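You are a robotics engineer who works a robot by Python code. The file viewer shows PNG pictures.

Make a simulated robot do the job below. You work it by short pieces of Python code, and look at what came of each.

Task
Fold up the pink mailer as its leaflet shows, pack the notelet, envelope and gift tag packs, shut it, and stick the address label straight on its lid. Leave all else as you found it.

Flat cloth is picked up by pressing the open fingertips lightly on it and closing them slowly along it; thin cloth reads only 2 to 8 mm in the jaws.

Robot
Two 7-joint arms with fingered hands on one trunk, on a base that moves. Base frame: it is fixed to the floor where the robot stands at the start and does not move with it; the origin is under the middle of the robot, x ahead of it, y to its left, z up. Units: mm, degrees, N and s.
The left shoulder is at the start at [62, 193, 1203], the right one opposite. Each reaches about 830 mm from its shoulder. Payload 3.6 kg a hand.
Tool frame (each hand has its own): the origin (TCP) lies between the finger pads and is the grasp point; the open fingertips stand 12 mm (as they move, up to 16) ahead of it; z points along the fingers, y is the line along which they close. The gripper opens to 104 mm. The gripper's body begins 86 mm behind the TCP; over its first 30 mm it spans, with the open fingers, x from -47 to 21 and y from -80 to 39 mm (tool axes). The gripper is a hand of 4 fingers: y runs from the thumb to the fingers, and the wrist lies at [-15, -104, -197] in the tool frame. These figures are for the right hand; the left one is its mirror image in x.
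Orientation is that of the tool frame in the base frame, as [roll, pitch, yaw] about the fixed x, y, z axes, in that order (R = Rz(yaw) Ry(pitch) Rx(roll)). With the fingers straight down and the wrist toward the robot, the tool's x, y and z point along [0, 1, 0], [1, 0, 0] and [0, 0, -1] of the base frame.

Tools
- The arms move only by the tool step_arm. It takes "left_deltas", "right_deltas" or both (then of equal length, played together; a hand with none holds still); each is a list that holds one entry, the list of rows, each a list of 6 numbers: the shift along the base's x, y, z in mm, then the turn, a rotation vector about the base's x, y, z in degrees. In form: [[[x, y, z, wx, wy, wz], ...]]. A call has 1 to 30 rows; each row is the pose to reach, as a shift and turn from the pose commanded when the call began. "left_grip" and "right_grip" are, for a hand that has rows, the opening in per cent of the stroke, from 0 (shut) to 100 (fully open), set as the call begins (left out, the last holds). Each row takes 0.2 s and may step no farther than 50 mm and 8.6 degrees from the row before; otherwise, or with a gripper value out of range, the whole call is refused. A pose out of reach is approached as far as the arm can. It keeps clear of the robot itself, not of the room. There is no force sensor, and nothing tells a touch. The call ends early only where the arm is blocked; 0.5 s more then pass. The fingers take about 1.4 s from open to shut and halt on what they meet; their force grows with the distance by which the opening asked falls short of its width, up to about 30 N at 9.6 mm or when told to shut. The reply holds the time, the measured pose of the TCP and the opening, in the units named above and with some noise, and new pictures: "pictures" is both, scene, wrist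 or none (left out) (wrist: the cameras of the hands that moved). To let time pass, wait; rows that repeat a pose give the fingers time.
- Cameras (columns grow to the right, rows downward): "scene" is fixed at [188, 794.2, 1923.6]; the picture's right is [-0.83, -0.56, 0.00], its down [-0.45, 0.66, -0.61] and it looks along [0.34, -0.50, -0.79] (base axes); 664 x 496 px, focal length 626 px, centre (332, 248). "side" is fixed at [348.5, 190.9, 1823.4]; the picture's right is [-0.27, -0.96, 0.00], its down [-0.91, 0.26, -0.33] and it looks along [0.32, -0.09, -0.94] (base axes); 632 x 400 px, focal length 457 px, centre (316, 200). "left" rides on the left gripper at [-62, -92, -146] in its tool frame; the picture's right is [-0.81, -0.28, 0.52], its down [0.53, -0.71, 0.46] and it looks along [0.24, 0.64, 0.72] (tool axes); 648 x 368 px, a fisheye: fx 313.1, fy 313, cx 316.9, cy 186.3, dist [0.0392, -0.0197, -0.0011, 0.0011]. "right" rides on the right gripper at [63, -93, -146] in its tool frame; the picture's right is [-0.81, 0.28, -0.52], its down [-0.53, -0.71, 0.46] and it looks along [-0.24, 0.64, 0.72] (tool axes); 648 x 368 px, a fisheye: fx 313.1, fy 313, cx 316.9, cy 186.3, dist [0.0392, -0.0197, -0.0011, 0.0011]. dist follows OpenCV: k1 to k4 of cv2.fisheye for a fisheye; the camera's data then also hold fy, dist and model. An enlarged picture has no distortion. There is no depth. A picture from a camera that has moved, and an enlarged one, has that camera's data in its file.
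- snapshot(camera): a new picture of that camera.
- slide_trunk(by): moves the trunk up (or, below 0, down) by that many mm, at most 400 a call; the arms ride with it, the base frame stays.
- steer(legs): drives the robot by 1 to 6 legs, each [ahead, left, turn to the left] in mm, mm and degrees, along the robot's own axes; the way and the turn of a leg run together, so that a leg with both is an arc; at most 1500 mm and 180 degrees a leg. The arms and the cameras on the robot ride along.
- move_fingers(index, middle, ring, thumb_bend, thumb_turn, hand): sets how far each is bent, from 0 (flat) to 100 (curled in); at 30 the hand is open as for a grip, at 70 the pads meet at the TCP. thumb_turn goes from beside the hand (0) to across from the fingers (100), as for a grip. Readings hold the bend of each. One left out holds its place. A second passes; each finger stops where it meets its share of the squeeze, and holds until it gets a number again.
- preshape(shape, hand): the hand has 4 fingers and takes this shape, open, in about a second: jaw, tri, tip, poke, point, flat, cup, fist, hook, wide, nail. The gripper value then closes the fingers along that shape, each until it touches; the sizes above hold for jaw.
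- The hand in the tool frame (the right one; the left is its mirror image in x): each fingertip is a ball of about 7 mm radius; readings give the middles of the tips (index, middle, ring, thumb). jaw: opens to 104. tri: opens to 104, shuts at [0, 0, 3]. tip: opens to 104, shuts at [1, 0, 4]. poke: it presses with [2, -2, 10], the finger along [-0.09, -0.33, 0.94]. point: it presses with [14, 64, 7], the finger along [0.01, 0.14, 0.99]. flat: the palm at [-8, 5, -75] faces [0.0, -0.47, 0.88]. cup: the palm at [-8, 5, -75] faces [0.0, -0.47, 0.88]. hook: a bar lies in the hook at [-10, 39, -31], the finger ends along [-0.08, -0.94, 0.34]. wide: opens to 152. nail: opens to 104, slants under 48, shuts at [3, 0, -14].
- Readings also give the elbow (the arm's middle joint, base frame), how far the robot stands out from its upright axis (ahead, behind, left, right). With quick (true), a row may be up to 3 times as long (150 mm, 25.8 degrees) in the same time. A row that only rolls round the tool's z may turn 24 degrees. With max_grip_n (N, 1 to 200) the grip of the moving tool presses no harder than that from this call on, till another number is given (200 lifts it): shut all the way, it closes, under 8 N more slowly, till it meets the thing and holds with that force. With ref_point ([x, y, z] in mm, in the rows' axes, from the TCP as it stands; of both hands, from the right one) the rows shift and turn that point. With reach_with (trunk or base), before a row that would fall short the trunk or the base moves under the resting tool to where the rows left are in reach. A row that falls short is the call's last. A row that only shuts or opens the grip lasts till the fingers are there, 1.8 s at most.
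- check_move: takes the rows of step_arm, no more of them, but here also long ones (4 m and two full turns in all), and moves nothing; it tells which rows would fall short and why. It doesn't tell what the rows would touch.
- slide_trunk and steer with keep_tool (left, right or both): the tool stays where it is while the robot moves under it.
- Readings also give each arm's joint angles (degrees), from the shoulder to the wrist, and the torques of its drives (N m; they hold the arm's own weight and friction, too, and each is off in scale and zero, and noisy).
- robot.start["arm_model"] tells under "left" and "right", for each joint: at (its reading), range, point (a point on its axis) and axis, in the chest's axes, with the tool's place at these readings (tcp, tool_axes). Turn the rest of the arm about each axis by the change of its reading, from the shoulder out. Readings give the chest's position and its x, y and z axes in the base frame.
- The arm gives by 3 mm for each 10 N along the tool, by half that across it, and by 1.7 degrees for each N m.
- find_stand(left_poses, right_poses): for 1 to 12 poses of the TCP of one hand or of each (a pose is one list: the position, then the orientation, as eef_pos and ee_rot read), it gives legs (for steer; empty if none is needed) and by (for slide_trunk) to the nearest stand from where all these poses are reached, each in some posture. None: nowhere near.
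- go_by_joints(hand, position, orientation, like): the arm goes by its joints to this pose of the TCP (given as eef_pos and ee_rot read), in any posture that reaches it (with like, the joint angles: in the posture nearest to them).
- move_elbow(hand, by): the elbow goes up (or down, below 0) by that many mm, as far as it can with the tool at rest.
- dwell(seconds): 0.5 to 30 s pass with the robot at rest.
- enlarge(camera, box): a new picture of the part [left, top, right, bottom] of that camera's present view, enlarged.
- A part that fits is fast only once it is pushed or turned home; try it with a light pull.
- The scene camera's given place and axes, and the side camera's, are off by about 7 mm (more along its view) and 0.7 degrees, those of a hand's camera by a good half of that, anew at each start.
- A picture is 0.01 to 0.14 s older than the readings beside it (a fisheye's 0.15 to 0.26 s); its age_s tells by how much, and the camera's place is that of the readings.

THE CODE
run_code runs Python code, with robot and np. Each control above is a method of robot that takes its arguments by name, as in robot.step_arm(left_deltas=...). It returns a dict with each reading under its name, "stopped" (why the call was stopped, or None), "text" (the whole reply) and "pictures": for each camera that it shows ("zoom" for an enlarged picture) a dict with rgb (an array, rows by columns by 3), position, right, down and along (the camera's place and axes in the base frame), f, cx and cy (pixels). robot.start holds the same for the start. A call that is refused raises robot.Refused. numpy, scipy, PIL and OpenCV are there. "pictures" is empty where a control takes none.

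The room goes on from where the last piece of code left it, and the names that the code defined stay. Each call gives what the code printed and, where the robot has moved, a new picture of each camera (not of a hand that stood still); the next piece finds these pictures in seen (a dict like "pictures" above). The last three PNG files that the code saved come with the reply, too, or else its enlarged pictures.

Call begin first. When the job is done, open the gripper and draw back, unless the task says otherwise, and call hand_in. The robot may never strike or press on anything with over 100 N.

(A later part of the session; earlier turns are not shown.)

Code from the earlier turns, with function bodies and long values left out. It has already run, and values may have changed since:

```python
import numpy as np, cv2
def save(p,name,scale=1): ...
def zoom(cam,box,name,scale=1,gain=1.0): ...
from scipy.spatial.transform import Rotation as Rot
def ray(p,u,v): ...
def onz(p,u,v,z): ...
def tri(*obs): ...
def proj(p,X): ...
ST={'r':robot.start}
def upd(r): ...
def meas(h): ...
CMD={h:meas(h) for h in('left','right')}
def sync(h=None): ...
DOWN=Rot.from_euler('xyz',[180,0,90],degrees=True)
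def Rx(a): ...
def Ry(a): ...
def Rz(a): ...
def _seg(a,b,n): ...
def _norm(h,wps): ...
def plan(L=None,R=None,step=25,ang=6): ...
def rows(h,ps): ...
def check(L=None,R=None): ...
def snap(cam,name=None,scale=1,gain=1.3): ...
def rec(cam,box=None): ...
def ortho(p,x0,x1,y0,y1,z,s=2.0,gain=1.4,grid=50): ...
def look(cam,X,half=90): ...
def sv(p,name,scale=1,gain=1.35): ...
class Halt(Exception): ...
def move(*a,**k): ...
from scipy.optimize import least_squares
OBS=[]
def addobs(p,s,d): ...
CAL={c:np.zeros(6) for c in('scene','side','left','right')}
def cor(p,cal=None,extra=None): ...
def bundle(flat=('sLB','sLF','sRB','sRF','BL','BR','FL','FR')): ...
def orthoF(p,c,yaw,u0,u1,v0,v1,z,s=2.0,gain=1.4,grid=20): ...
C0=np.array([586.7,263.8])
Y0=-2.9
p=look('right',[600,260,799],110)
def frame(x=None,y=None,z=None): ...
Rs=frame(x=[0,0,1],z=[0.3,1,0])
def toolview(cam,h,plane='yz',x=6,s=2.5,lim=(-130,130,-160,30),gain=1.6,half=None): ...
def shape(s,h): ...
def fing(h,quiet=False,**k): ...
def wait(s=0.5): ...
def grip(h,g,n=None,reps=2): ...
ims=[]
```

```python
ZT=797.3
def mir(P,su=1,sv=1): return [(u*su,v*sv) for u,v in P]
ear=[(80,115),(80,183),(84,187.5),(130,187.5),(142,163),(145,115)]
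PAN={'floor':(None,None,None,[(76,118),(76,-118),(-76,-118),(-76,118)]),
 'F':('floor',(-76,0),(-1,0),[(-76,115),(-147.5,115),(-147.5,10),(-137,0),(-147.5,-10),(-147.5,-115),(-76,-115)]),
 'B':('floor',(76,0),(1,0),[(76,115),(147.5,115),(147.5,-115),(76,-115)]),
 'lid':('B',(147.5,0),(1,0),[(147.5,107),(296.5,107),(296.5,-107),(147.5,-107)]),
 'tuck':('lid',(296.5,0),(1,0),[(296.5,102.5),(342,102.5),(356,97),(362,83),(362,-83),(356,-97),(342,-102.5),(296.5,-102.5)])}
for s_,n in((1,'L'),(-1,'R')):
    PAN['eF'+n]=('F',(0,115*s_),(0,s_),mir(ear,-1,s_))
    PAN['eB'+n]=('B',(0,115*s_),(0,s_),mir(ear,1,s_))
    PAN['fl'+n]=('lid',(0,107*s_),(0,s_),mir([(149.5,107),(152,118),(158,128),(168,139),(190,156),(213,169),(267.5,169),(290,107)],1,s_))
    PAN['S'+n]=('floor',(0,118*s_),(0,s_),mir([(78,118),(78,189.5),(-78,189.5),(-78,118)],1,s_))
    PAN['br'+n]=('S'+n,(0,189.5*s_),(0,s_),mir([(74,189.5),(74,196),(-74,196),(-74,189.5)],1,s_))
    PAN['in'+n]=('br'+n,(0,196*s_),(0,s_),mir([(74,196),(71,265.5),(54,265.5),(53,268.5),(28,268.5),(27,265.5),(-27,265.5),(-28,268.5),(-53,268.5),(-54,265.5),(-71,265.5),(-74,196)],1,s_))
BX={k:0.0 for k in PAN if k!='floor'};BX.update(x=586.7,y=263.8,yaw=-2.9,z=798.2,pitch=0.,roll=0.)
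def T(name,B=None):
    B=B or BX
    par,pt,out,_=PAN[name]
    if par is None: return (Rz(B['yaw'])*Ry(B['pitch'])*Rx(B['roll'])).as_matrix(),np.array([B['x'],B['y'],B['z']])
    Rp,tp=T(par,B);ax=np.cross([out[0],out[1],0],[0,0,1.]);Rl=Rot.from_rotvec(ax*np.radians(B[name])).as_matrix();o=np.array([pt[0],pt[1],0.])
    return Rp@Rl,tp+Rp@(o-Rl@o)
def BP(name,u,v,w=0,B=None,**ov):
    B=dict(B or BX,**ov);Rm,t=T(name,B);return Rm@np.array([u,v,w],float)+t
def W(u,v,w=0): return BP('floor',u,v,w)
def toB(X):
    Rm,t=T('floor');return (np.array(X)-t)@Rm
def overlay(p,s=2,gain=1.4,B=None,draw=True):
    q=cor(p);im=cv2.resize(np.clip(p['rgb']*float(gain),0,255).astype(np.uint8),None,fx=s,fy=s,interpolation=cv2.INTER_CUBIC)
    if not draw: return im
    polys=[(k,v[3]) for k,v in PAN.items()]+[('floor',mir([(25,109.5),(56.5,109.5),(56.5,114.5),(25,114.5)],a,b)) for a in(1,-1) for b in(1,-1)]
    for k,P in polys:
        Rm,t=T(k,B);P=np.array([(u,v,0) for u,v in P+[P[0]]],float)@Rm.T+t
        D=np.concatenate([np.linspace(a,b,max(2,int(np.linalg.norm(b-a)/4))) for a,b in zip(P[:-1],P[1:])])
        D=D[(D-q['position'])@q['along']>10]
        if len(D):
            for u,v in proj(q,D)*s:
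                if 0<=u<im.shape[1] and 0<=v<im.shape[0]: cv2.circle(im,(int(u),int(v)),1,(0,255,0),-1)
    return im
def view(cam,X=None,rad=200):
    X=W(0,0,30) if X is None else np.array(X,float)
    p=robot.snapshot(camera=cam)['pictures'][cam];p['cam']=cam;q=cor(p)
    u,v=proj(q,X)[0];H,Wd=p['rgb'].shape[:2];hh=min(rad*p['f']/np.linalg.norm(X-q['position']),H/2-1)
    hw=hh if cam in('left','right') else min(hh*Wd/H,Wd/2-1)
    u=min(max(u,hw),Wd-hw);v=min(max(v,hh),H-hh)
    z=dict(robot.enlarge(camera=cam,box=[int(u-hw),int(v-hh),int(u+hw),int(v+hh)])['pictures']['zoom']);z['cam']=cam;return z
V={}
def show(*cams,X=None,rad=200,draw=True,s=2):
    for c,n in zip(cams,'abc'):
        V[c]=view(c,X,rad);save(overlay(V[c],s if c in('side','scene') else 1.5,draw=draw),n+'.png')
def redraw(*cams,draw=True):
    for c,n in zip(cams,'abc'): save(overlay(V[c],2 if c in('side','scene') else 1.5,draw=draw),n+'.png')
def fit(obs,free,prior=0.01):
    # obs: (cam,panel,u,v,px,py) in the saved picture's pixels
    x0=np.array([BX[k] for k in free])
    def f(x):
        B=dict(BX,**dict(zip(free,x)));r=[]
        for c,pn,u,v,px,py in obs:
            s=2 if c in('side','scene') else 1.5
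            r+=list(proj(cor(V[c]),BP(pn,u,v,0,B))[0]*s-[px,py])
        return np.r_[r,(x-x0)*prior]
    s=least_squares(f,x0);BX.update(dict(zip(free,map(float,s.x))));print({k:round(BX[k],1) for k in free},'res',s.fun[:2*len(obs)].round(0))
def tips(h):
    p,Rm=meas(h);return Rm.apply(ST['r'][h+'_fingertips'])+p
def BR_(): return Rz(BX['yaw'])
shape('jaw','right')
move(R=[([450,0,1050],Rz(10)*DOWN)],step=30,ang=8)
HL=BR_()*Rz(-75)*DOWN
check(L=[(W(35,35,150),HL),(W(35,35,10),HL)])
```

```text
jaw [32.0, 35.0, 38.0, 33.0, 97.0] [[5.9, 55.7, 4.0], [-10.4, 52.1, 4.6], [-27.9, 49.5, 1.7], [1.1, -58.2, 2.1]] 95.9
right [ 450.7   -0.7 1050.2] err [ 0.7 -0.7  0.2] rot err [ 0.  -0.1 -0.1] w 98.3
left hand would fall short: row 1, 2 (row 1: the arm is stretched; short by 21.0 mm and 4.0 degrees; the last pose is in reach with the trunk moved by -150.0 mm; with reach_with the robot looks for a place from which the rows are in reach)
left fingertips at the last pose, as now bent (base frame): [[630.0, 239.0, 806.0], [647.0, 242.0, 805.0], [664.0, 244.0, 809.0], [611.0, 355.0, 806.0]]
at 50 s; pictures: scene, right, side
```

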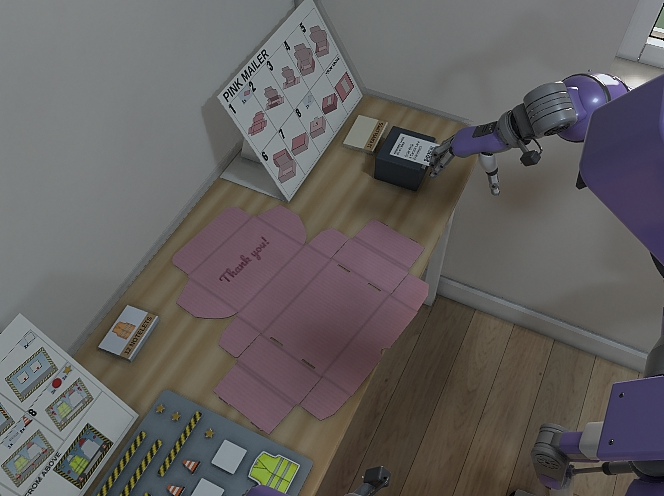

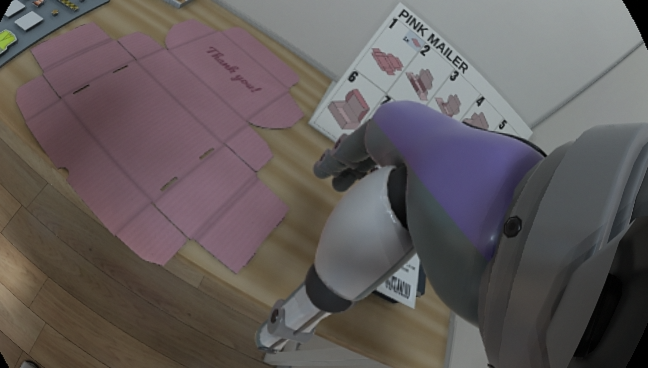

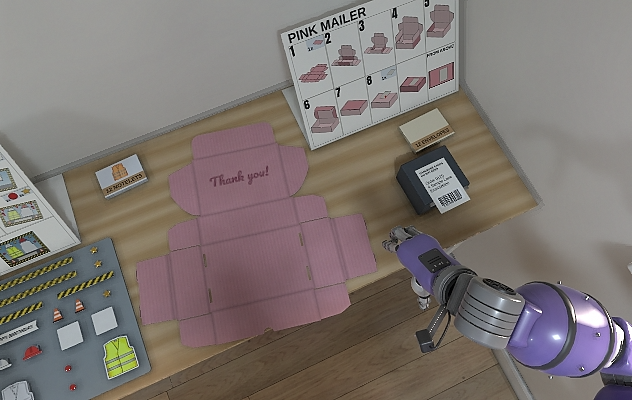

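```python
r=upd(robot.steer(legs=[[110,0,-0.7]]));sync()
for k in('robot x, y, heading','chest position','stands out','left_eef_pos','right_eef_pos','stopped'): print(k,r[k])
AM=robot.start['arm_model']
def chest():
    r=ST['r'];return np.array(r['chest axes'],float).T,np.array(r['chest position'],float)
def fk(h,q,ch=None):
    m=AM[h];Rc,pc=ch or chest();Rm=np.eye(3);t=np.zeros(3);pts=[];axs=[]
    for i in range(7):
        a=np.array(m['axis'][i],float);a/=np.linalg.norm(a);o=np.array(m['point'][i],float)
        pts.append(Rc@(Rm@o+t)+pc);axs.append(Rc@Rm@a)
        Rl=Rot.from_rotvec(a*np.radians(q[i]-m['at'][i])).as_matrix();t=t+Rm@(o-Rl@o);Rm=Rm@Rl
    return Rc@(Rm@np.array(m['tcp'])+t)+pc,Rot.from_matrix(Rc@Rm@np.array(m['tool_axes']).T),np.array(pts),np.array(axs)
def ik(h,p,R,q0=None,ch=None):
    q0=np.array(ST['r'][h+'_joint angles'] if q0 is None else q0,float);lo,hi=np.array(AM[h]['range']).T
    def f(q):
        a,b,_,_=fk(h,q,ch);return np.r_[a-p,np.degrees((b*R.inv()).as_rotvec())*3,(q-q0)*0.01]
    s=least_squares(f,np.clip(q0,lo+1,hi-1),bounds=(lo,hi));return s.x,np.linalg.norm(s.fun[:6])
for h in('left','right'):
    a,b,pts,_=fk(h,r[h+'_joint angles']);print(a-meas(h)[0],np.degrees((b*meas(h)[1].inv()).as_rotvec()),pts[3],r[h+'_elbow'])
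def wrench(h,tau0,r=None):
    r=r or ST['r'];p,_,pts,axs=fk(h,r[h+'_joint angles'])
    J=np.array([np.cross(axs[i],(p-pts[i])/1000) for i in range(7)])
    return -np.linalg.lstsq(J,np.array(r[h+'_joint torques'])-tau0,rcond=None)[0]
check(L=[(W(35,35,150),HL),(W(35,35,10),HL)])
```

```text
robot x, y, heading [74.6, 201.2, 7.9]
chest position [116.8, 207.2, 1212.4]
stands out [545.0, 260.0, 566.0, 553.0]
left_eef_pos [479.5, 691.2, 1058.3]
right_eef_pos [554.8, 8.6, 1050.3]
stopped None
[0.6 0.5 0.6] [0.1 0.  0. ] [  89.   712.9 1217.7] [90.8, 710.6, 1217.3]
[-0.3  0.9 -0.1] [-0. -0.  0.] [ 310.5 -248.3 1137.1] [311.7, -248.2, 1138.6]
every row is in reach
left fingertips at the last pose, as now bent (base frame): [[631.0, 239.0, 806.0], [648.0, 241.0, 805.0], [665.0, 244.0, 809.0], [612.0, 354.0, 807.0]]
at 52 s; pictures: scene, right, left, side
```

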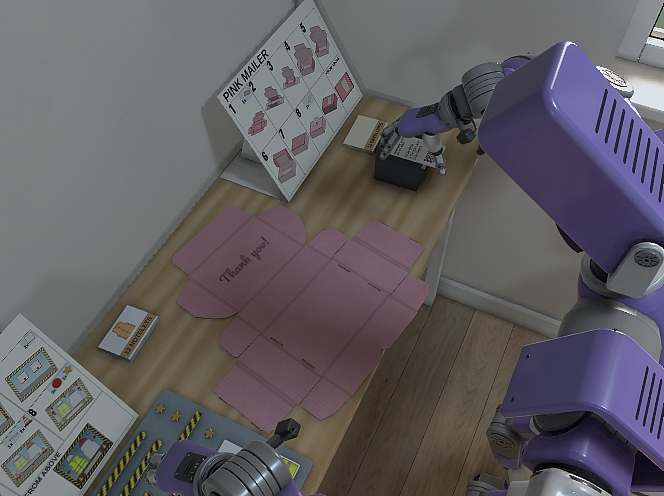

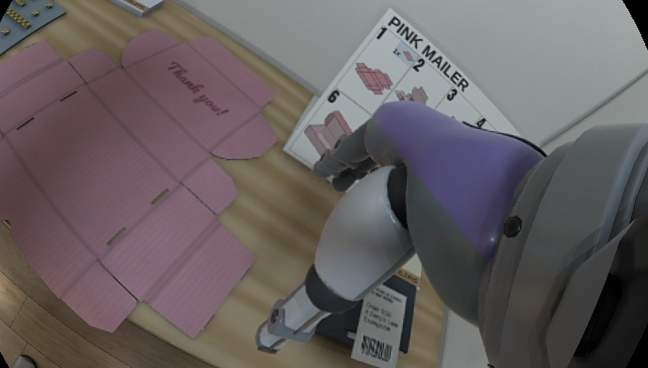

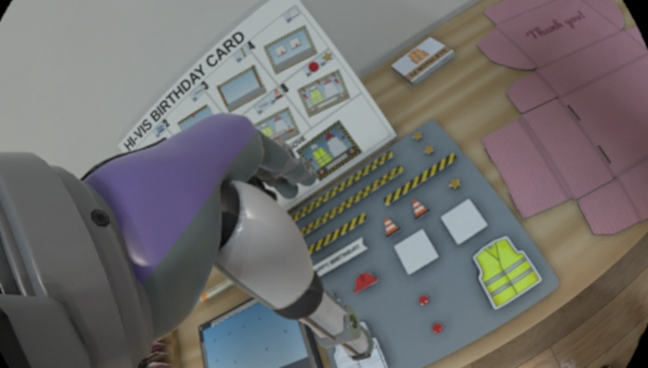

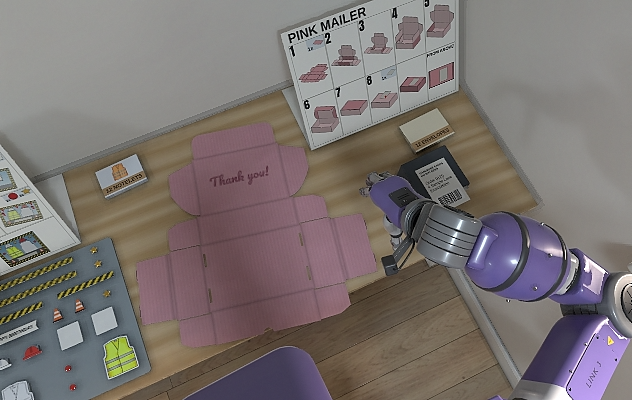

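```python
move(L=[(W(35,35,200),HL),(W(35,35,24),HL)],step=30,ang=8)
wait(0.5)
def probe(h,d,n,stopdef=None):
    r=wait(0.5);tau0=np.array(r[h+'_joint torques']);t0=np.array(r[h+'_fingertips']);e0=meas(h)[0]-CMD[h][0]
    for i in range(n):
        move(**{h[0].upper():[(CMD[h][0]+d,None)]},quiet=True);r=ST['r']
        F=wrench(h,tau0);df=np.array(r[h+'_fingertips'])-t0
        print('cmd',CMD[h][0],'err',meas(h)[0]-CMD[h][0],'F',F,'tipz',tips(h)[:,2],'def',np.linalg.norm(df,axis=1))
        if stopdef and (np.linalg.norm(df,axis=1).max()>stopdef or abs((meas(h)[0]-CMD[h][0]-e0)@np.array(d))/np.linalg.norm(d)>2.5): break
probe('left',np.array([0,0,-2.]),10,2.0)
```

```text
left [625.3 298.1 823.9] err [1.9 1.1 1.7] rot err [-0.2 -0.  -0. ] w 103.9
cmd [623.4 297.  820.2] err [1.4 0.4 3.5] F [-1.4  1.5  1.4] tipz [820.7 819.7 824.3 822.1] def [0. 0. 0. 0.]
cmd [623.4 297.  818.2] err [0.7 0.7 1.4] F [-1.6  1.6  0.9] tipz [816.5 815.5 820.2 818.1] def [0. 0. 0. 0.]
cmd [623.4 297.  816.2] err [ 2.1 -0.5  1.1] F [-1.   1.5  1.5] tipz [814.2 813.2 817.9 815.8] def [0. 0. 0. 0.]
cmd [623.4 297.  814.2] err [1.6 0.5 1. ] F [-0.   0.   0.4] tipz [812.1 811.1 815.8 813.7] def [0. 0. 0. 0.]
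cmd [623.4 297.  812.2] err [ 1.9 -0.5  1.9] F [-1.6  1.5  3. ] tipz [811.2 810.8 814.9 812.4] def [0.  1.4 0.  0. ]
cmd [623.4 297.  810.2] err [ 1.6 -0.4  3.3] F [-1.3  2.   4.7] tipz [811.  811.5 814.8 811.4] def [0.  1.5 0.  0. ]
cmd [623.4 297.  808.2] err [ 1.8 -0.6  5.5] F [-1.5  1.1  7. ] tipz [811.4 810.8 815.2 811.4] def [0. 1. 0. 0.]
cmd [623.4 297.  806.2] err [ 1.4 -0.9  6.8] F [-1.7  1.8  8.9] tipz [810.9 809.7 814.8 810.1] def [0.  1.2 0.  0.9]
at 62 s; pictures: scene, left, side
```

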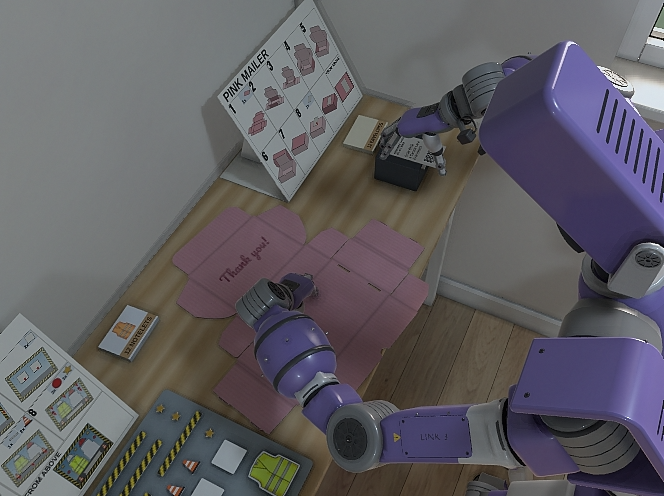

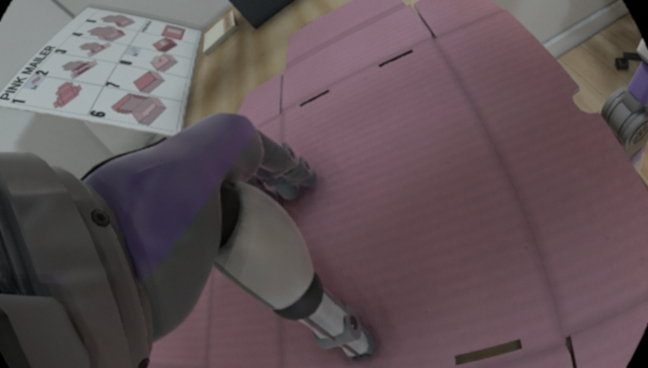

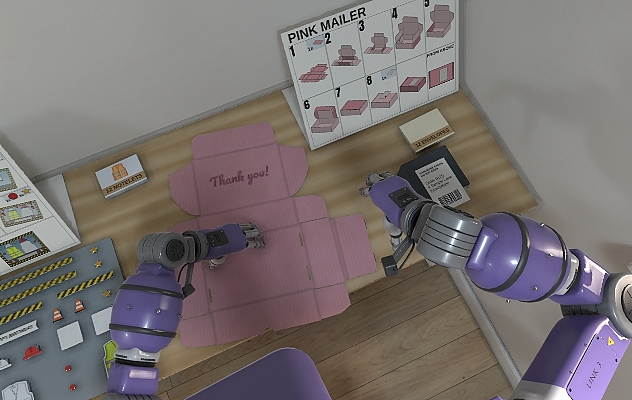

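```python
p7=rec('left',[280,0,648,368]);save(overlay(p7,1.5,draw=True),'a.png')
p8=view('side',W(35,35,30),130);
im=overlay(p8,2)
for t in tips('left'):
    u,v=proj(cor(p8),t)[0]*2;cv2.circle(im,(int(u),int(v)),20,(255,0,0),1)
save(im,'b.png')
```

```text
at 62 s; pictures: a.png, b.png
```

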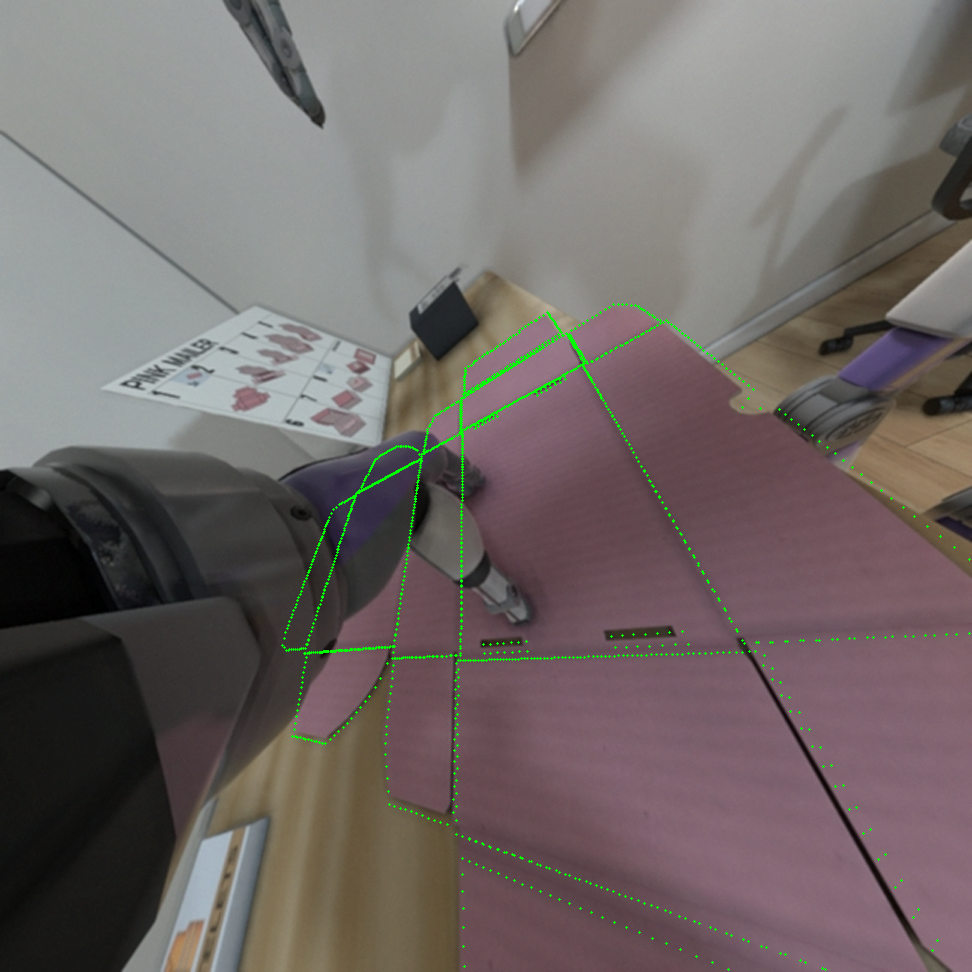

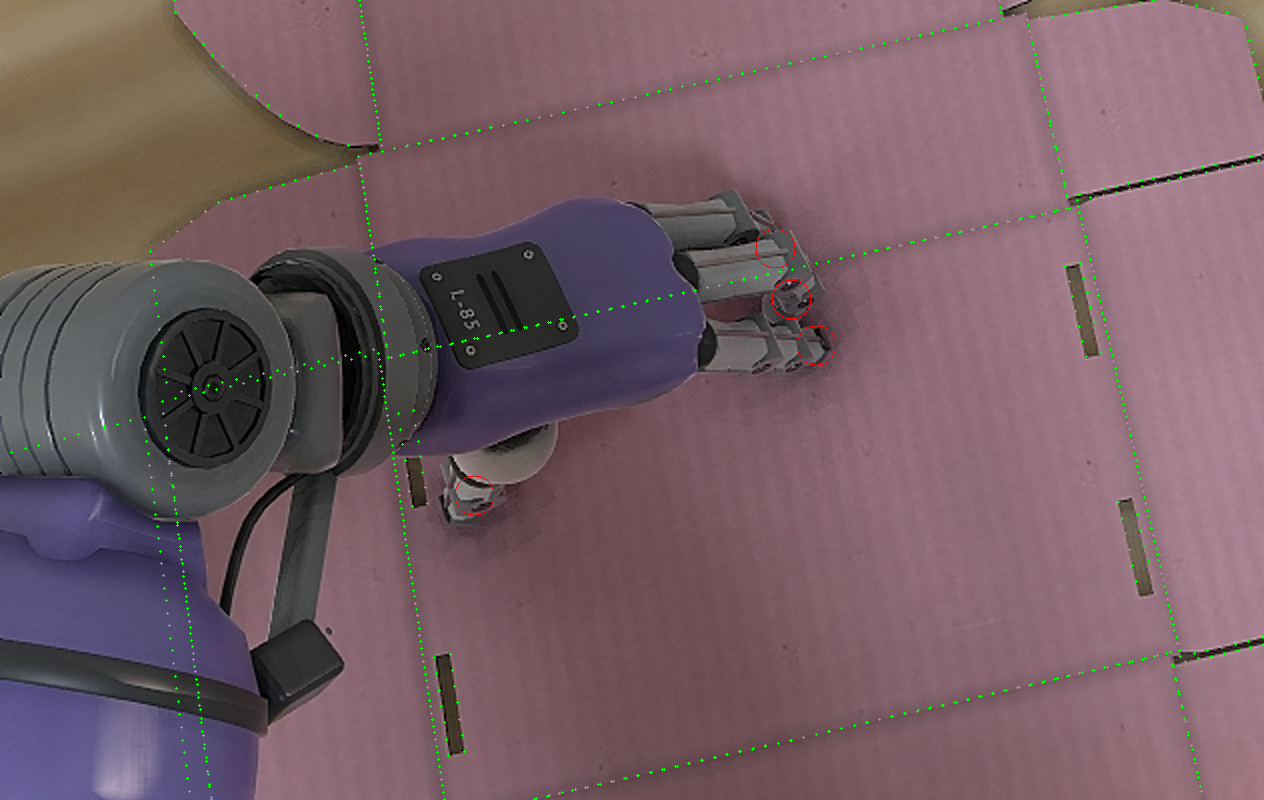

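```python
addobs(p7,1.5,dict(sLB=(502,643),sLF=(640,633),sRB=(487,419),sRF=(552,384),FL=(741,641),BL=(458,657),nL=(748,413),lidLtip=(294,735),Rin_front=(548,313)))
addobs(p8,2,dict(sLF=(450,704),sRB=(1082,310),sRF=(1136,547),BR=(1070,201),FR=(1175,659),hingeL=(378,148),hingeR=(1003,14)))
def bundle(zp=802.3):
    names=sorted({o[1] for o in OBS});cams=list(CAL);flat=[n for n in names if n!='leaflet' and not n.startswith('_')]
    hv=[];[hv.append(o[0]) for o in OBS if o[0]['cam'] in('left','right') and not any(o[0] is h for h in hv)]
    X0=np.array([tri(*[(cor(o[0]),o[2],o[3]) for o in OBS if o[1]==n])[0] for n in names])
    def f(x):
        cal={c:x[6*i:6*i+6] for i,c in enumerate(cams)};ex=x[24:24+6*len(hv)].reshape(-1,6);X=x[24+6*len(hv):].reshape(-1,3);r=[];cache={}
        for p,n,u,v in OBS:
            if id(p) not in cache:
                e=[ex[i] for i,h in enumerate(hv) if h is p]; cache[id(p)]=cor(p,cal,e[0] if e else None)
            r+=list((proj(cache[id(p)],X[names.index(n)])[0]-[u,v])/0.8)
        for c in cams: r+=list(cal[c]/np.array([5,5,8,.5,.5,.5] if c in('scene','side') else [2.5,2.5,4,.3,.3,.3]))
        r+=list((ex/np.array([.7,.7,.7,.12,.12,.12])).ravel())
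        z=np.array([X[names.index(n),2] for n in flat]);r+=list((z-z.mean())/0.5);r.append((z.mean()-zp)/0.7)
        return np.array(r)
    s=least_squares(f,np.r_[np.concatenate([CAL[c] for c in cams]),np.zeros(6*len(hv)),X0.ravel()],loss='soft_l1')
    for i,c in enumerate(cams): CAL[c]=s.x[6*i:6*i+6];print(c,np.round(CAL[c],2).tolist())
    print('rms',np.sqrt(np.mean(s.fun[:2*len(OBS)]**2))*0.8, s.x[24:24+6*len(hv)].reshape(-1,6))
    return dict(zip(names,s.x[24+6*len(hv):].reshape(-1,3)))
PTS=bundle()
for k in('sLB','sLF','sRB','sRF','Lin_back','Rin_back','lidfrontL','nL'): print(k,PTS[k])
c=np.mean([PTS[k] for k in('sLB','sLF','sRB','sRF')],0);d=PTS['Lin_back']-PTS['Rin_back'];print(c,np.degrees(np.arctan2(-d[0],d[1])),np.linalg.norm(d))
```

```text
scene [1.5, 0.14, 8.16, -0.8, -0.81, 0.4]
side [2.17, -0.93, -3.62, 0.44, -0.04, 0.01]
left [-3.23, -4.05, -2.82, -0.26, 0.09, 0.51]
right [4.11, 1.34, -0.74, -0.02, -0.02, -0.14]
rms 1.0810868122918778 [[-0.2  0.2  0.1 -0.  -0.   0.2]
 [ 0.1 -0.2  0.5 -0.  -0.  -0.1]
 [ 0.  -0.  -0.3 -0.   0.   0. ]
 [ 0.1  0.1  0.2  0.  -0.  -0.1]
 [-0.1 -0.1 -0.8  0.   0.1 -0. ]]
sLB [631.9 371.4 802.4]
sLF [550.9 375.2 802.3]
sRB [620.4 148.3 802.4]
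sRF [539.7 152.5 802.4]
Lin_back [669.9 522.7 802. ]
Rin_back [642.9  -4.4 802.1]
lidfrontL [887.6 353.4 802.1]
nL [439.7 279.5 801.3]
[585.7 261.8 802.4] -2.933463653223638 527.7515823722183
at 62 s; pictures: none, as the robot has not moved
```

```python
BX.update(x=585.7,y=261.8,yaw=-2.93,z=801.5);ZT=800.5
def ori(yaw,pitch=0,roll=0):
    # yaw in the box frame; pitch>0 tips the hand further down/back than DOWN; roll about the forward axis
    return BR_()*Rz(yaw)*Ry(pitch)*Rx(roll)*DOWN
def at(X,R,tip): return (np.array(X,float)-R.apply(tip),R)
shape('flat','right');wait(1);print(ST['r']['right_fingertips'])
TM=np.array(ST['r']['right_fingertips'][1])
def fw(th,r,v): 
    return BP('F',-76-r,v,-8,F=th)
path=[at(W(-190,-100,120),ori(30,0),TM),at(W(-170,-95,-15),ori(30,-20),TM),at(W(-137,-80,-14),ori(30,-20),TM)]
arc=[at(fw(th,60-th/12,-80+th/3),ori(30,-20+th/4),TM) for th in (10,25,40,55,70,90)]
check(R=path+arc)
for p_,R_ in path+arc[-1:]:
    q,e=ik('right',p_,R_);print(q,round(e,1),fk('right',q)[2][[3,5]])
```

```text
flat [4.0, 3.0, 4.0, 33.0, 10.0] [[10.9, 90.8, -17.3], [-11.1, 102.7, -15.3], [-32.1, 93.3, -19.4], [48.8, 51.3, -45.0]] 0.0
[[10.9, 93.7, -20.9], [-11.5, 106.5, -20.2], [-32.1, 97.9, -24.4], [40.3, 56.5, -46.5]]
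right hand would fall short: row 1, 2, 3, 4, 5, 6, 7, 8, 9 (row 1: joint 4 at its end (1 is at the shoulder); short by 259.0 mm and 14.0 degrees; another posture of the arm reaches the last pose; with reach_with the robot looks for a place from which the rows are in reach)
right fingertips at the last pose, as now bent (base frame): [[478.0, 231.0, 855.0], [499.0, 217.0, 853.0], [501.0, 194.0, 858.0], [432.0, 240.0, 883.0]]
[ 104.5    1.  -123.1  144.    49.6 -115.   131.9] 93.5 [[ 458.8   79.  1132.5]
 [ 210.1  212.  1067.3]]
[ 23.4  53.2 -82.8 125.7 -56.8 -60.   92. ] 0.0 [[ 189.5 -211.5  994.4]
 [ 182.2   54.7  880.8]]
[ 23.9  50.6 -76.1 124.6 -50.  -56.1  86.5] 0.0 [[ 193.  -201.7  984.6]
 [ 215.9   68.   881.8]]
[ 48.   44.  -65.7 142.1  10.3 -87.3  57.6] 0.0 [[ 291.8 -162.3  985.7]
 [ 320.   120.6 1040.1]]
at 64 s; pictures: scene, right, left, side
```

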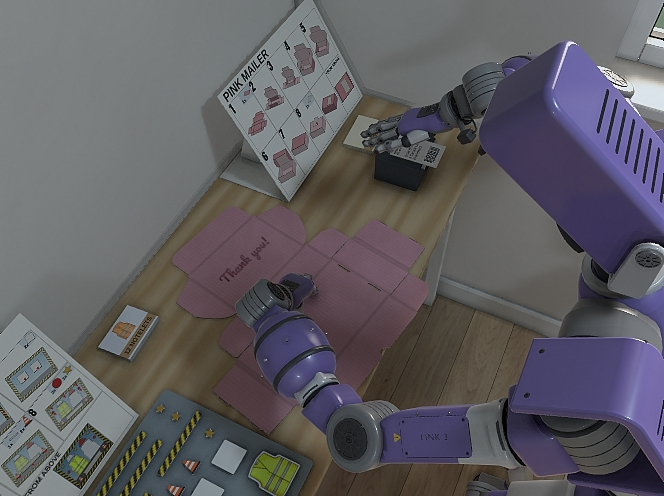

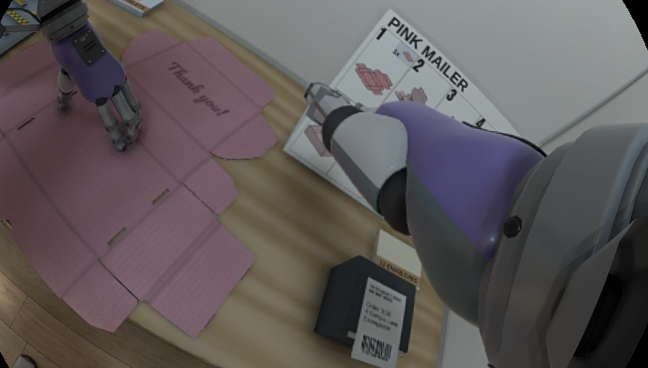

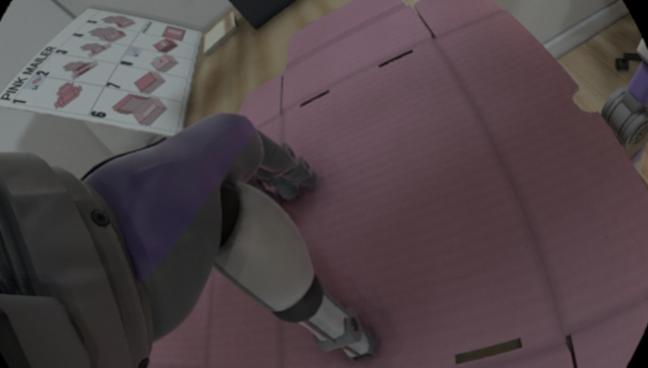

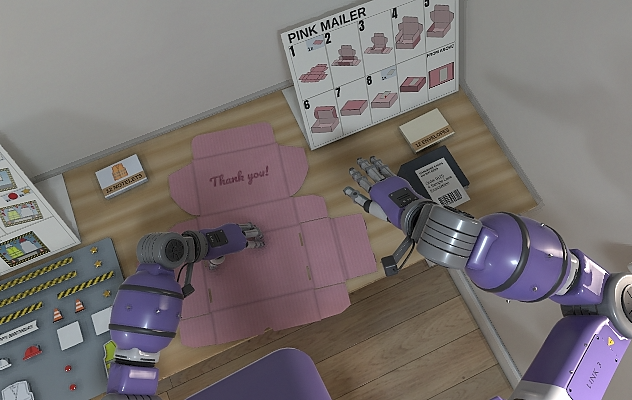

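```python
path=[at(W(-90,-150,130),ori(30,-22),TM),at(W(-175,-115,35),ori(40,-22),TM),at(W(-170,-100,-15),ori(40,-22),TM),at(W(-137,-80,-14),ori(40,-22),TM)]
arc=[at(fw(th,60-th/12,-80+th/3),ori(40-th/9,-22+th/6),TM) for th in (10,25,40,55,70,90)]
check(R=path+arc)
def sim(h,wps):
    q=None
    for p_,R_ in _norm(h,wps):
        q,e=ik(h,p_,R_,q);print(q.round(0),round(e,1),'elbow',fk(h,q)[2][3],'wrist',fk(h,q)[2][5])
sim('right',path+arc)
```

```text
right hand would fall short: row 1, 2, 3, 4, 5, 6, 7, 8, 9, 10 (row 1: joint 4 at its end (1 is at the shoulder); short by 182.0 mm and 21.0 degrees; another posture of the arm reaches the last pose; with reach_with the robot looks for a place from which the rows are in reach)
right fingertips at the last pose, as now bent (base frame): [[478.0, 231.0, 853.0], [499.0, 217.0, 853.0], [501.0, 194.0, 856.0], [428.0, 238.0, 874.0]]
[ 49.  80. -90. 144. -47. -50. 102.] 22.4 elbow [ 233.8 -275.7 1128.6] wrist [261.6 -23.5 989.2]
[ 39.  68. -98. 135. -61. -53.  99.] 0.0 elbow [ 227.7 -253.8 1066.4] wrist [198.2  -4.8 921.7]
[ 38.  61. -97. 124. -63. -52. 102.] 0.0 elbow [ 232.4 -230.8 1030. ] wrist [203.9   9.9 871.7]
[ 43.  58. -96. 122. -55. -50.  99.] 0.0 elbow [ 249.4 -219.5 1022.1] wrist [237.9  28.2 872.7]
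[ 44.  58. -96. 128. -49. -53.  93.] 0.0 elbow [ 253.4 -221.3 1026.6] wrist [238.4  37.  896.6]
[ 47.  58. -96. 133. -40. -58.  87.] 0.0 elbow [ 260.5 -218.9 1027.3] wrist [241.6  50.3 922.7]
[ 49.  57. -95. 137. -32. -63.  82.] 0.0 elbow [ 270.3 -213.8 1026.4] wrist [249.   63.7 946.8]
[ 52.  55. -93. 140. -24. -68.  79.] 0.0 elbow [ 282.6 -206.1 1024.5] wrist [260.   77.  968.1]
[ 55.  53. -91. 141. -16. -73.  76.] 0.0 elbow [ 296.5 -196.1 1022.3] wrist [273.9  90.3 986. ]
[ 59.  50. -88. 141.  -6. -78.  75.] 0.0 elbow [ 315.5 -180.5 1019.8] wrist [ 295.2  107.9 1004. ]
at 64 s; pictures: scene, side
```

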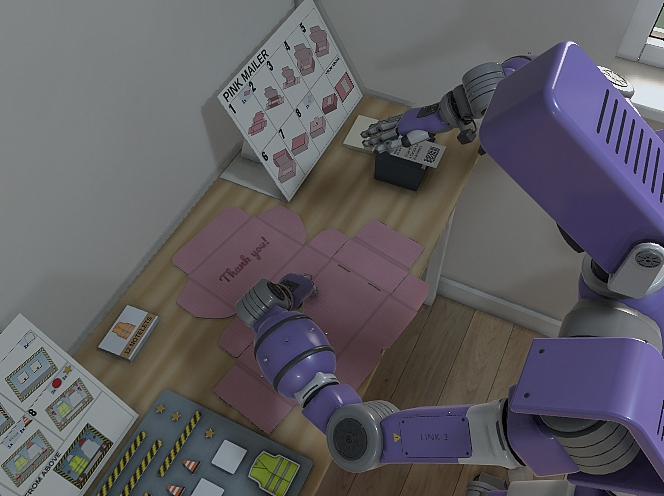

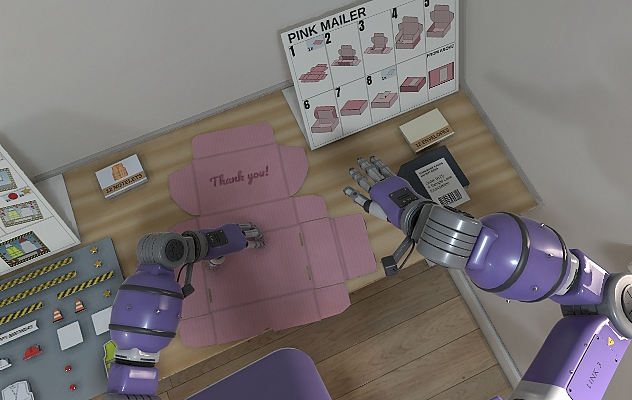

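```python
move(L=[(W(35,35,45),HL)])
r=upd(robot.slide_trunk(by=95,keep_tool='both'));sync()
for k in('chest position','chest axes','stands out','left_eef_pos','right_eef_pos','right_elbow','stopped'): print(k,r[k])
path=[at(W(-60,-150,110),ori(30,-15),TM),at(W(-175,-115,35),ori(40,-22),TM),at(W(-170,-100,-15),ori(40,-22),TM),at(W(-137,-80,-14),ori(40,-22),TM)]
check(R=path+arc);sim('right',path+arc[-1:]);sim('left',[(W(35,35,10),HL)])
```

```text
left [622.8 293.6 846.2] err [ 0.4 -1.4 -0.3] rot err [-0.1 -0.1 -0.1] w 99.2
chest position [83.5, 202.6, 1288.7]
chest axes [[0.9609, 0.1305, -0.2444], [-0.1346, 0.9909, -0.0001], [0.2422, 0.033, 0.9697]]
stands out [607.0, 260.0, 285.0, 546.0]
left_eef_pos [622.4, 295.6, 846.4]
right_eef_pos [554.7, 9.2, 1049.2]
right_elbow [280.1, -246.6, 1193.3]
stopped None
every row is in reach
right fingertips at the last pose, as now bent (base frame): [[477.0, 231.0, 853.0], [499.0, 216.0, 855.0], [501.0, 193.0, 858.0], [428.0, 237.0, 875.0]]
[ 12.  63. -50. 130. -14. -43.  67.] 0.0 elbow [ 177.6 -248.5 1120.4] wrist [ 297.4   -1.7 1027.9]
[ -6.  53. -52. 116. -64. -28.  93.] 0.0 elbow [ 107.  -226.3 1084.3] wrist [198.2  -4.8 921.7]
[ -3.  45. -53. 103. -74. -24. 101.] 0.0 elbow [ 103.  -193.8 1051. ] wrist [203.9   9.9 871.7]
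[  4.  43. -55. 101. -64. -24.  94.] 0.0 elbow [ 128.8 -181.8 1039.4] wrist [237.9  28.2 872.7]
[ 25.  42. -65. 123. -10. -61.  60.] 0.0 elbow [ 212.9 -167.  1042.5] wrist [ 295.2  107.9 1004. ]
[ 73.  -2. -49.  11.  85. -62. -92.] 1.1 elbow [ 355.7  398.3 1140.9] wrist [ 613.5  400.  1009.1]
at 66 s; pictures: scene, left, side
```

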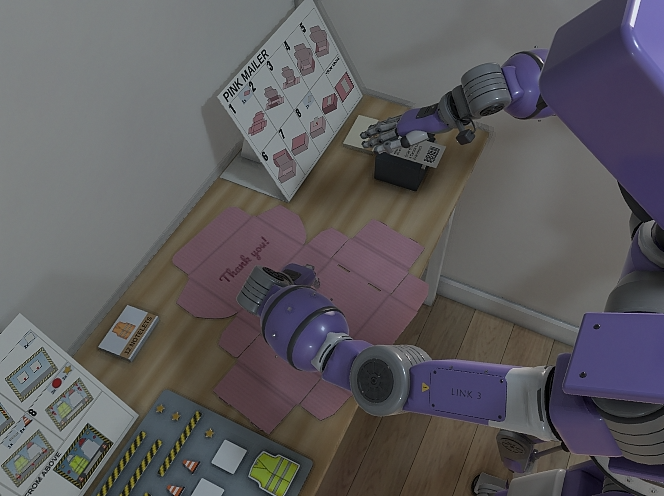

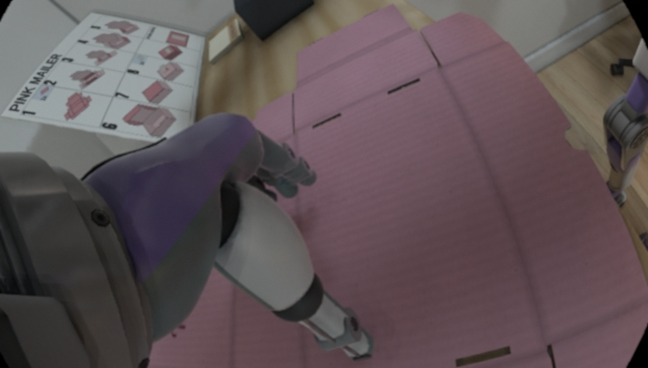

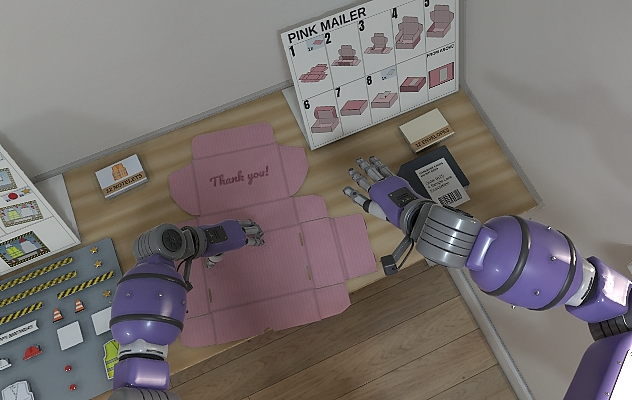

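```python
HL=ori(-55)
move(L=[(W(22,35,30),HL),(W(22,35,6),HL)],step=15)
move(R=path[:3],step=30)
move(R=path[3:],step=10)
print(toB(tips('right')))
show('right','side',X=W(-100,-50,0),rad=130)
```

```text
left [609.9 294.4 812.1] err [ 0.4 -1.2  4.6] rot err [-0.8 -0.5  0.2] w 97.6
right [331.1 125.  728.1] err [-0.   0.2  0.2] rot err [-0.2 -0.  -0.2] w 0.0
right [366.8 142.4 727.8] err [ 1.7 -0.7 -1.1] rot err [-0.2 -0.  -0.2] w 0.0
[[-159.4  -70.   -18.5]
 [-135.4  -80.3  -16.8]
 [-129.8 -102.4  -18.9]
 [-211.5  -76.8   -9.6]]
at 78 s; pictures: scene, right, left, side, a.png, b.png
```

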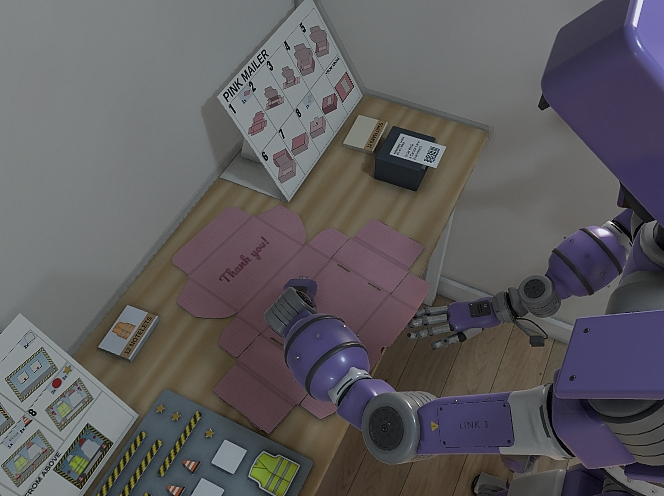

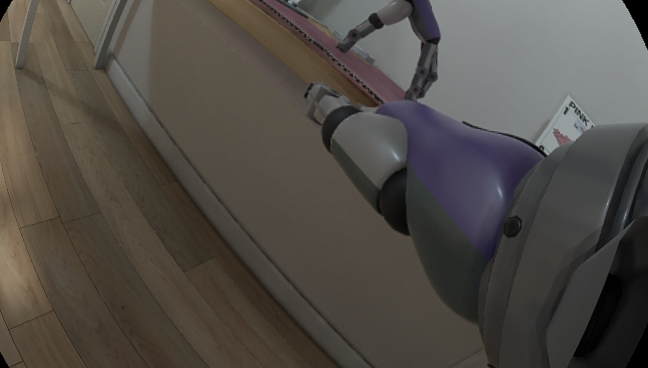

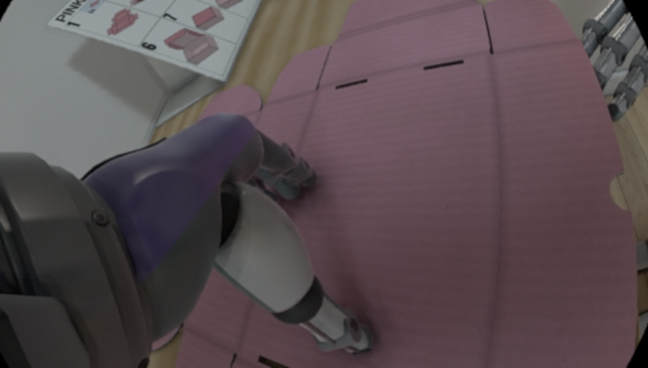

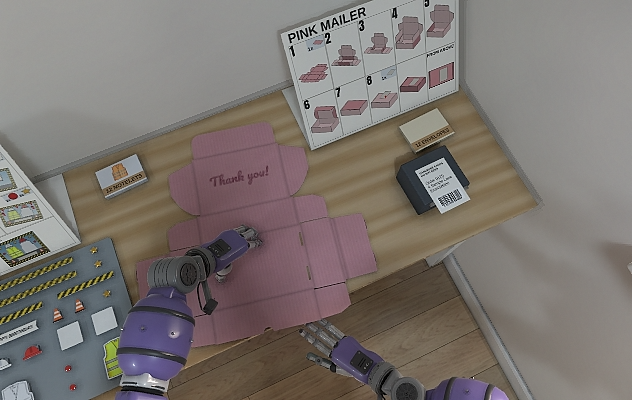

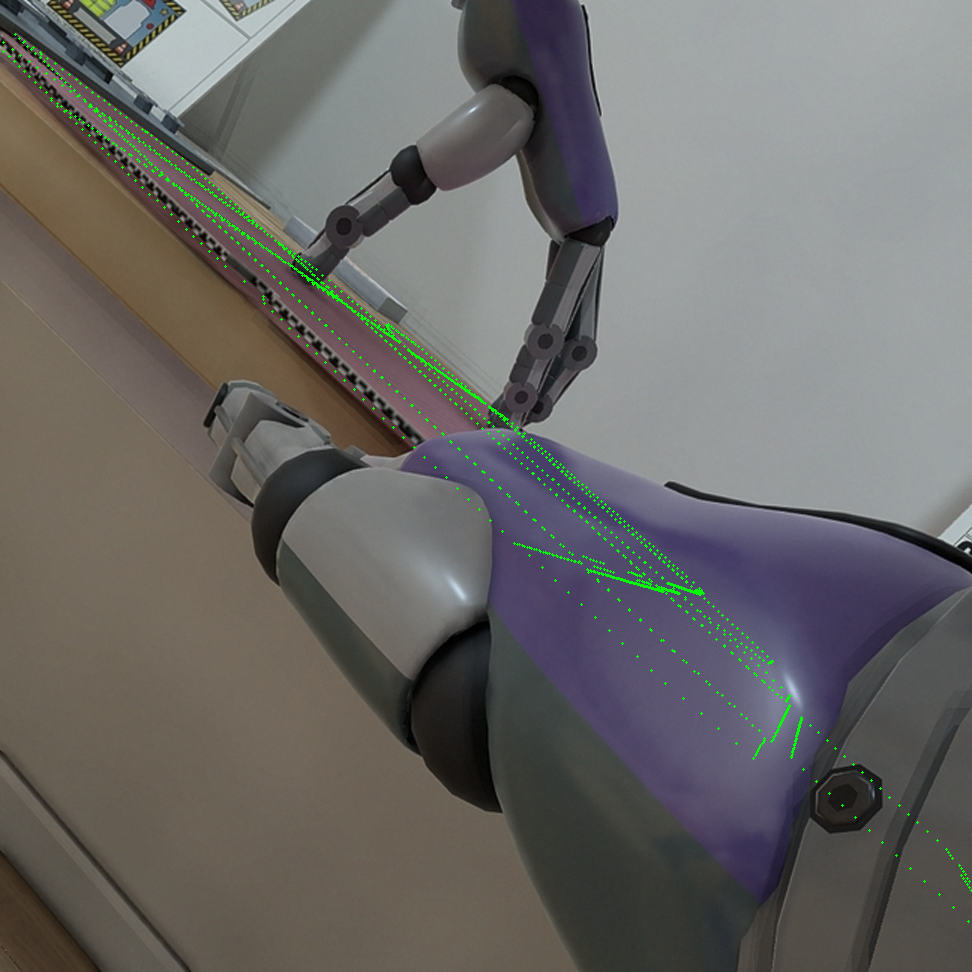

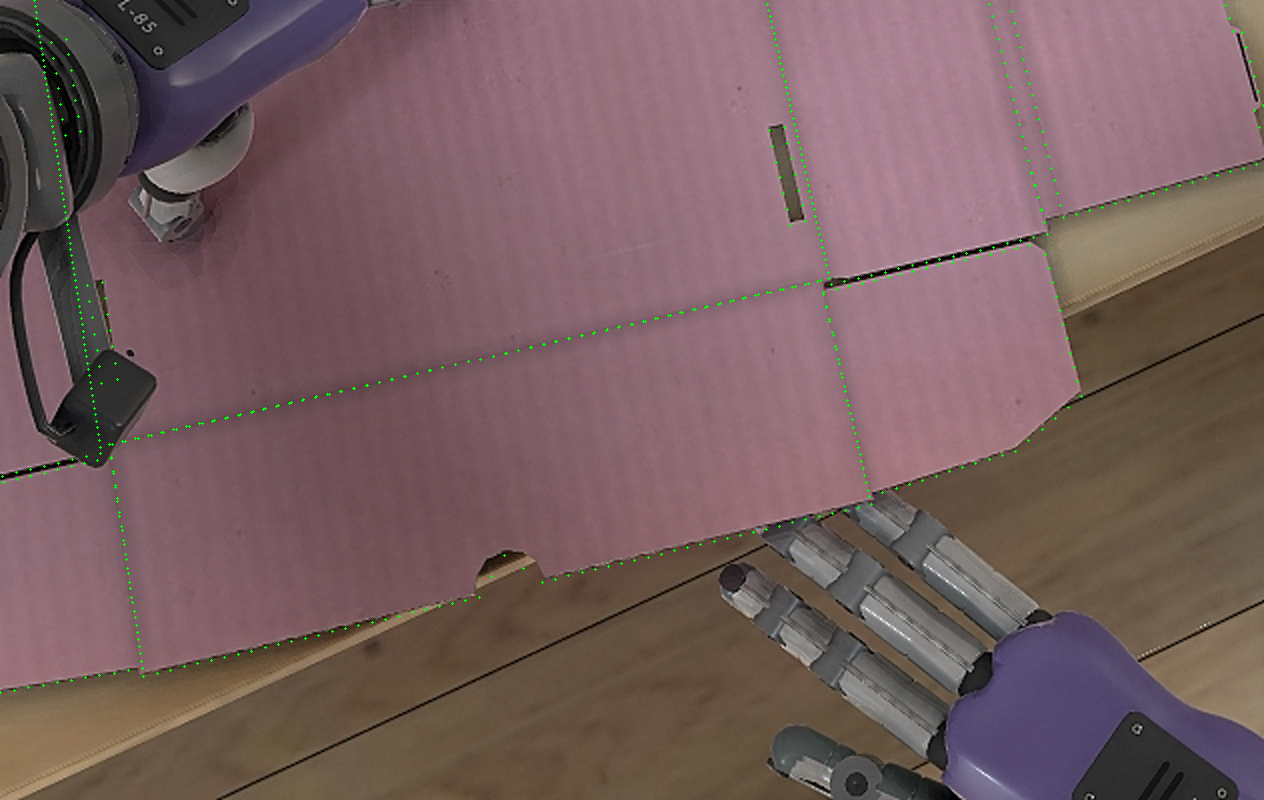

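```python
TR=np.array(ST['r']['right_fingertips'][2])
tau0=np.array(wait(0.5)['right_joint torques'])
arc=[at(fw(th,55-th/20,-102+th/2),ori(40-th/9,-22+th/6),TR) for th in (5,15,25,40,55,70,90)]
move(R=arc[:4],step=8);print(wrench('right',tau0),toB(tips('right')))
pq=view('side',W(-60,0,30),200);BX['F']=40;save(overlay(pq),'c.png')
move(R=arc[4:],step=8);print(toB(tips('right')))
BX['F']=90
show('left','side',X=W(-60,0,30),rad=200)
```

```text
right [368.1 163.6 782.9] err [-1.4 -2.1 -1.5] rot err [ 0.   0.3 -0.4] w 0.0
[-3.2 -0.7 -5.2] [[-150.5  -51.2   24.8]
 [-126.2  -62.4   27. ]
 [-121.9  -86.    29. ]
 [-200.7  -52.    41.2]]
right [400.8 194.2 820. ] err [-1.1 -0.9 -0.1] rot err [ 0.1  0.4 -0.3] w 0.0
[[-108.   -22.1   51.1]
 [ -86.2  -35.7   49.4]
 [ -82.6  -58.    54.5]
 [-157.   -17.1   71.5]]
at 90 s; pictures: scene, right, side, c.png, a.png, b.png
```

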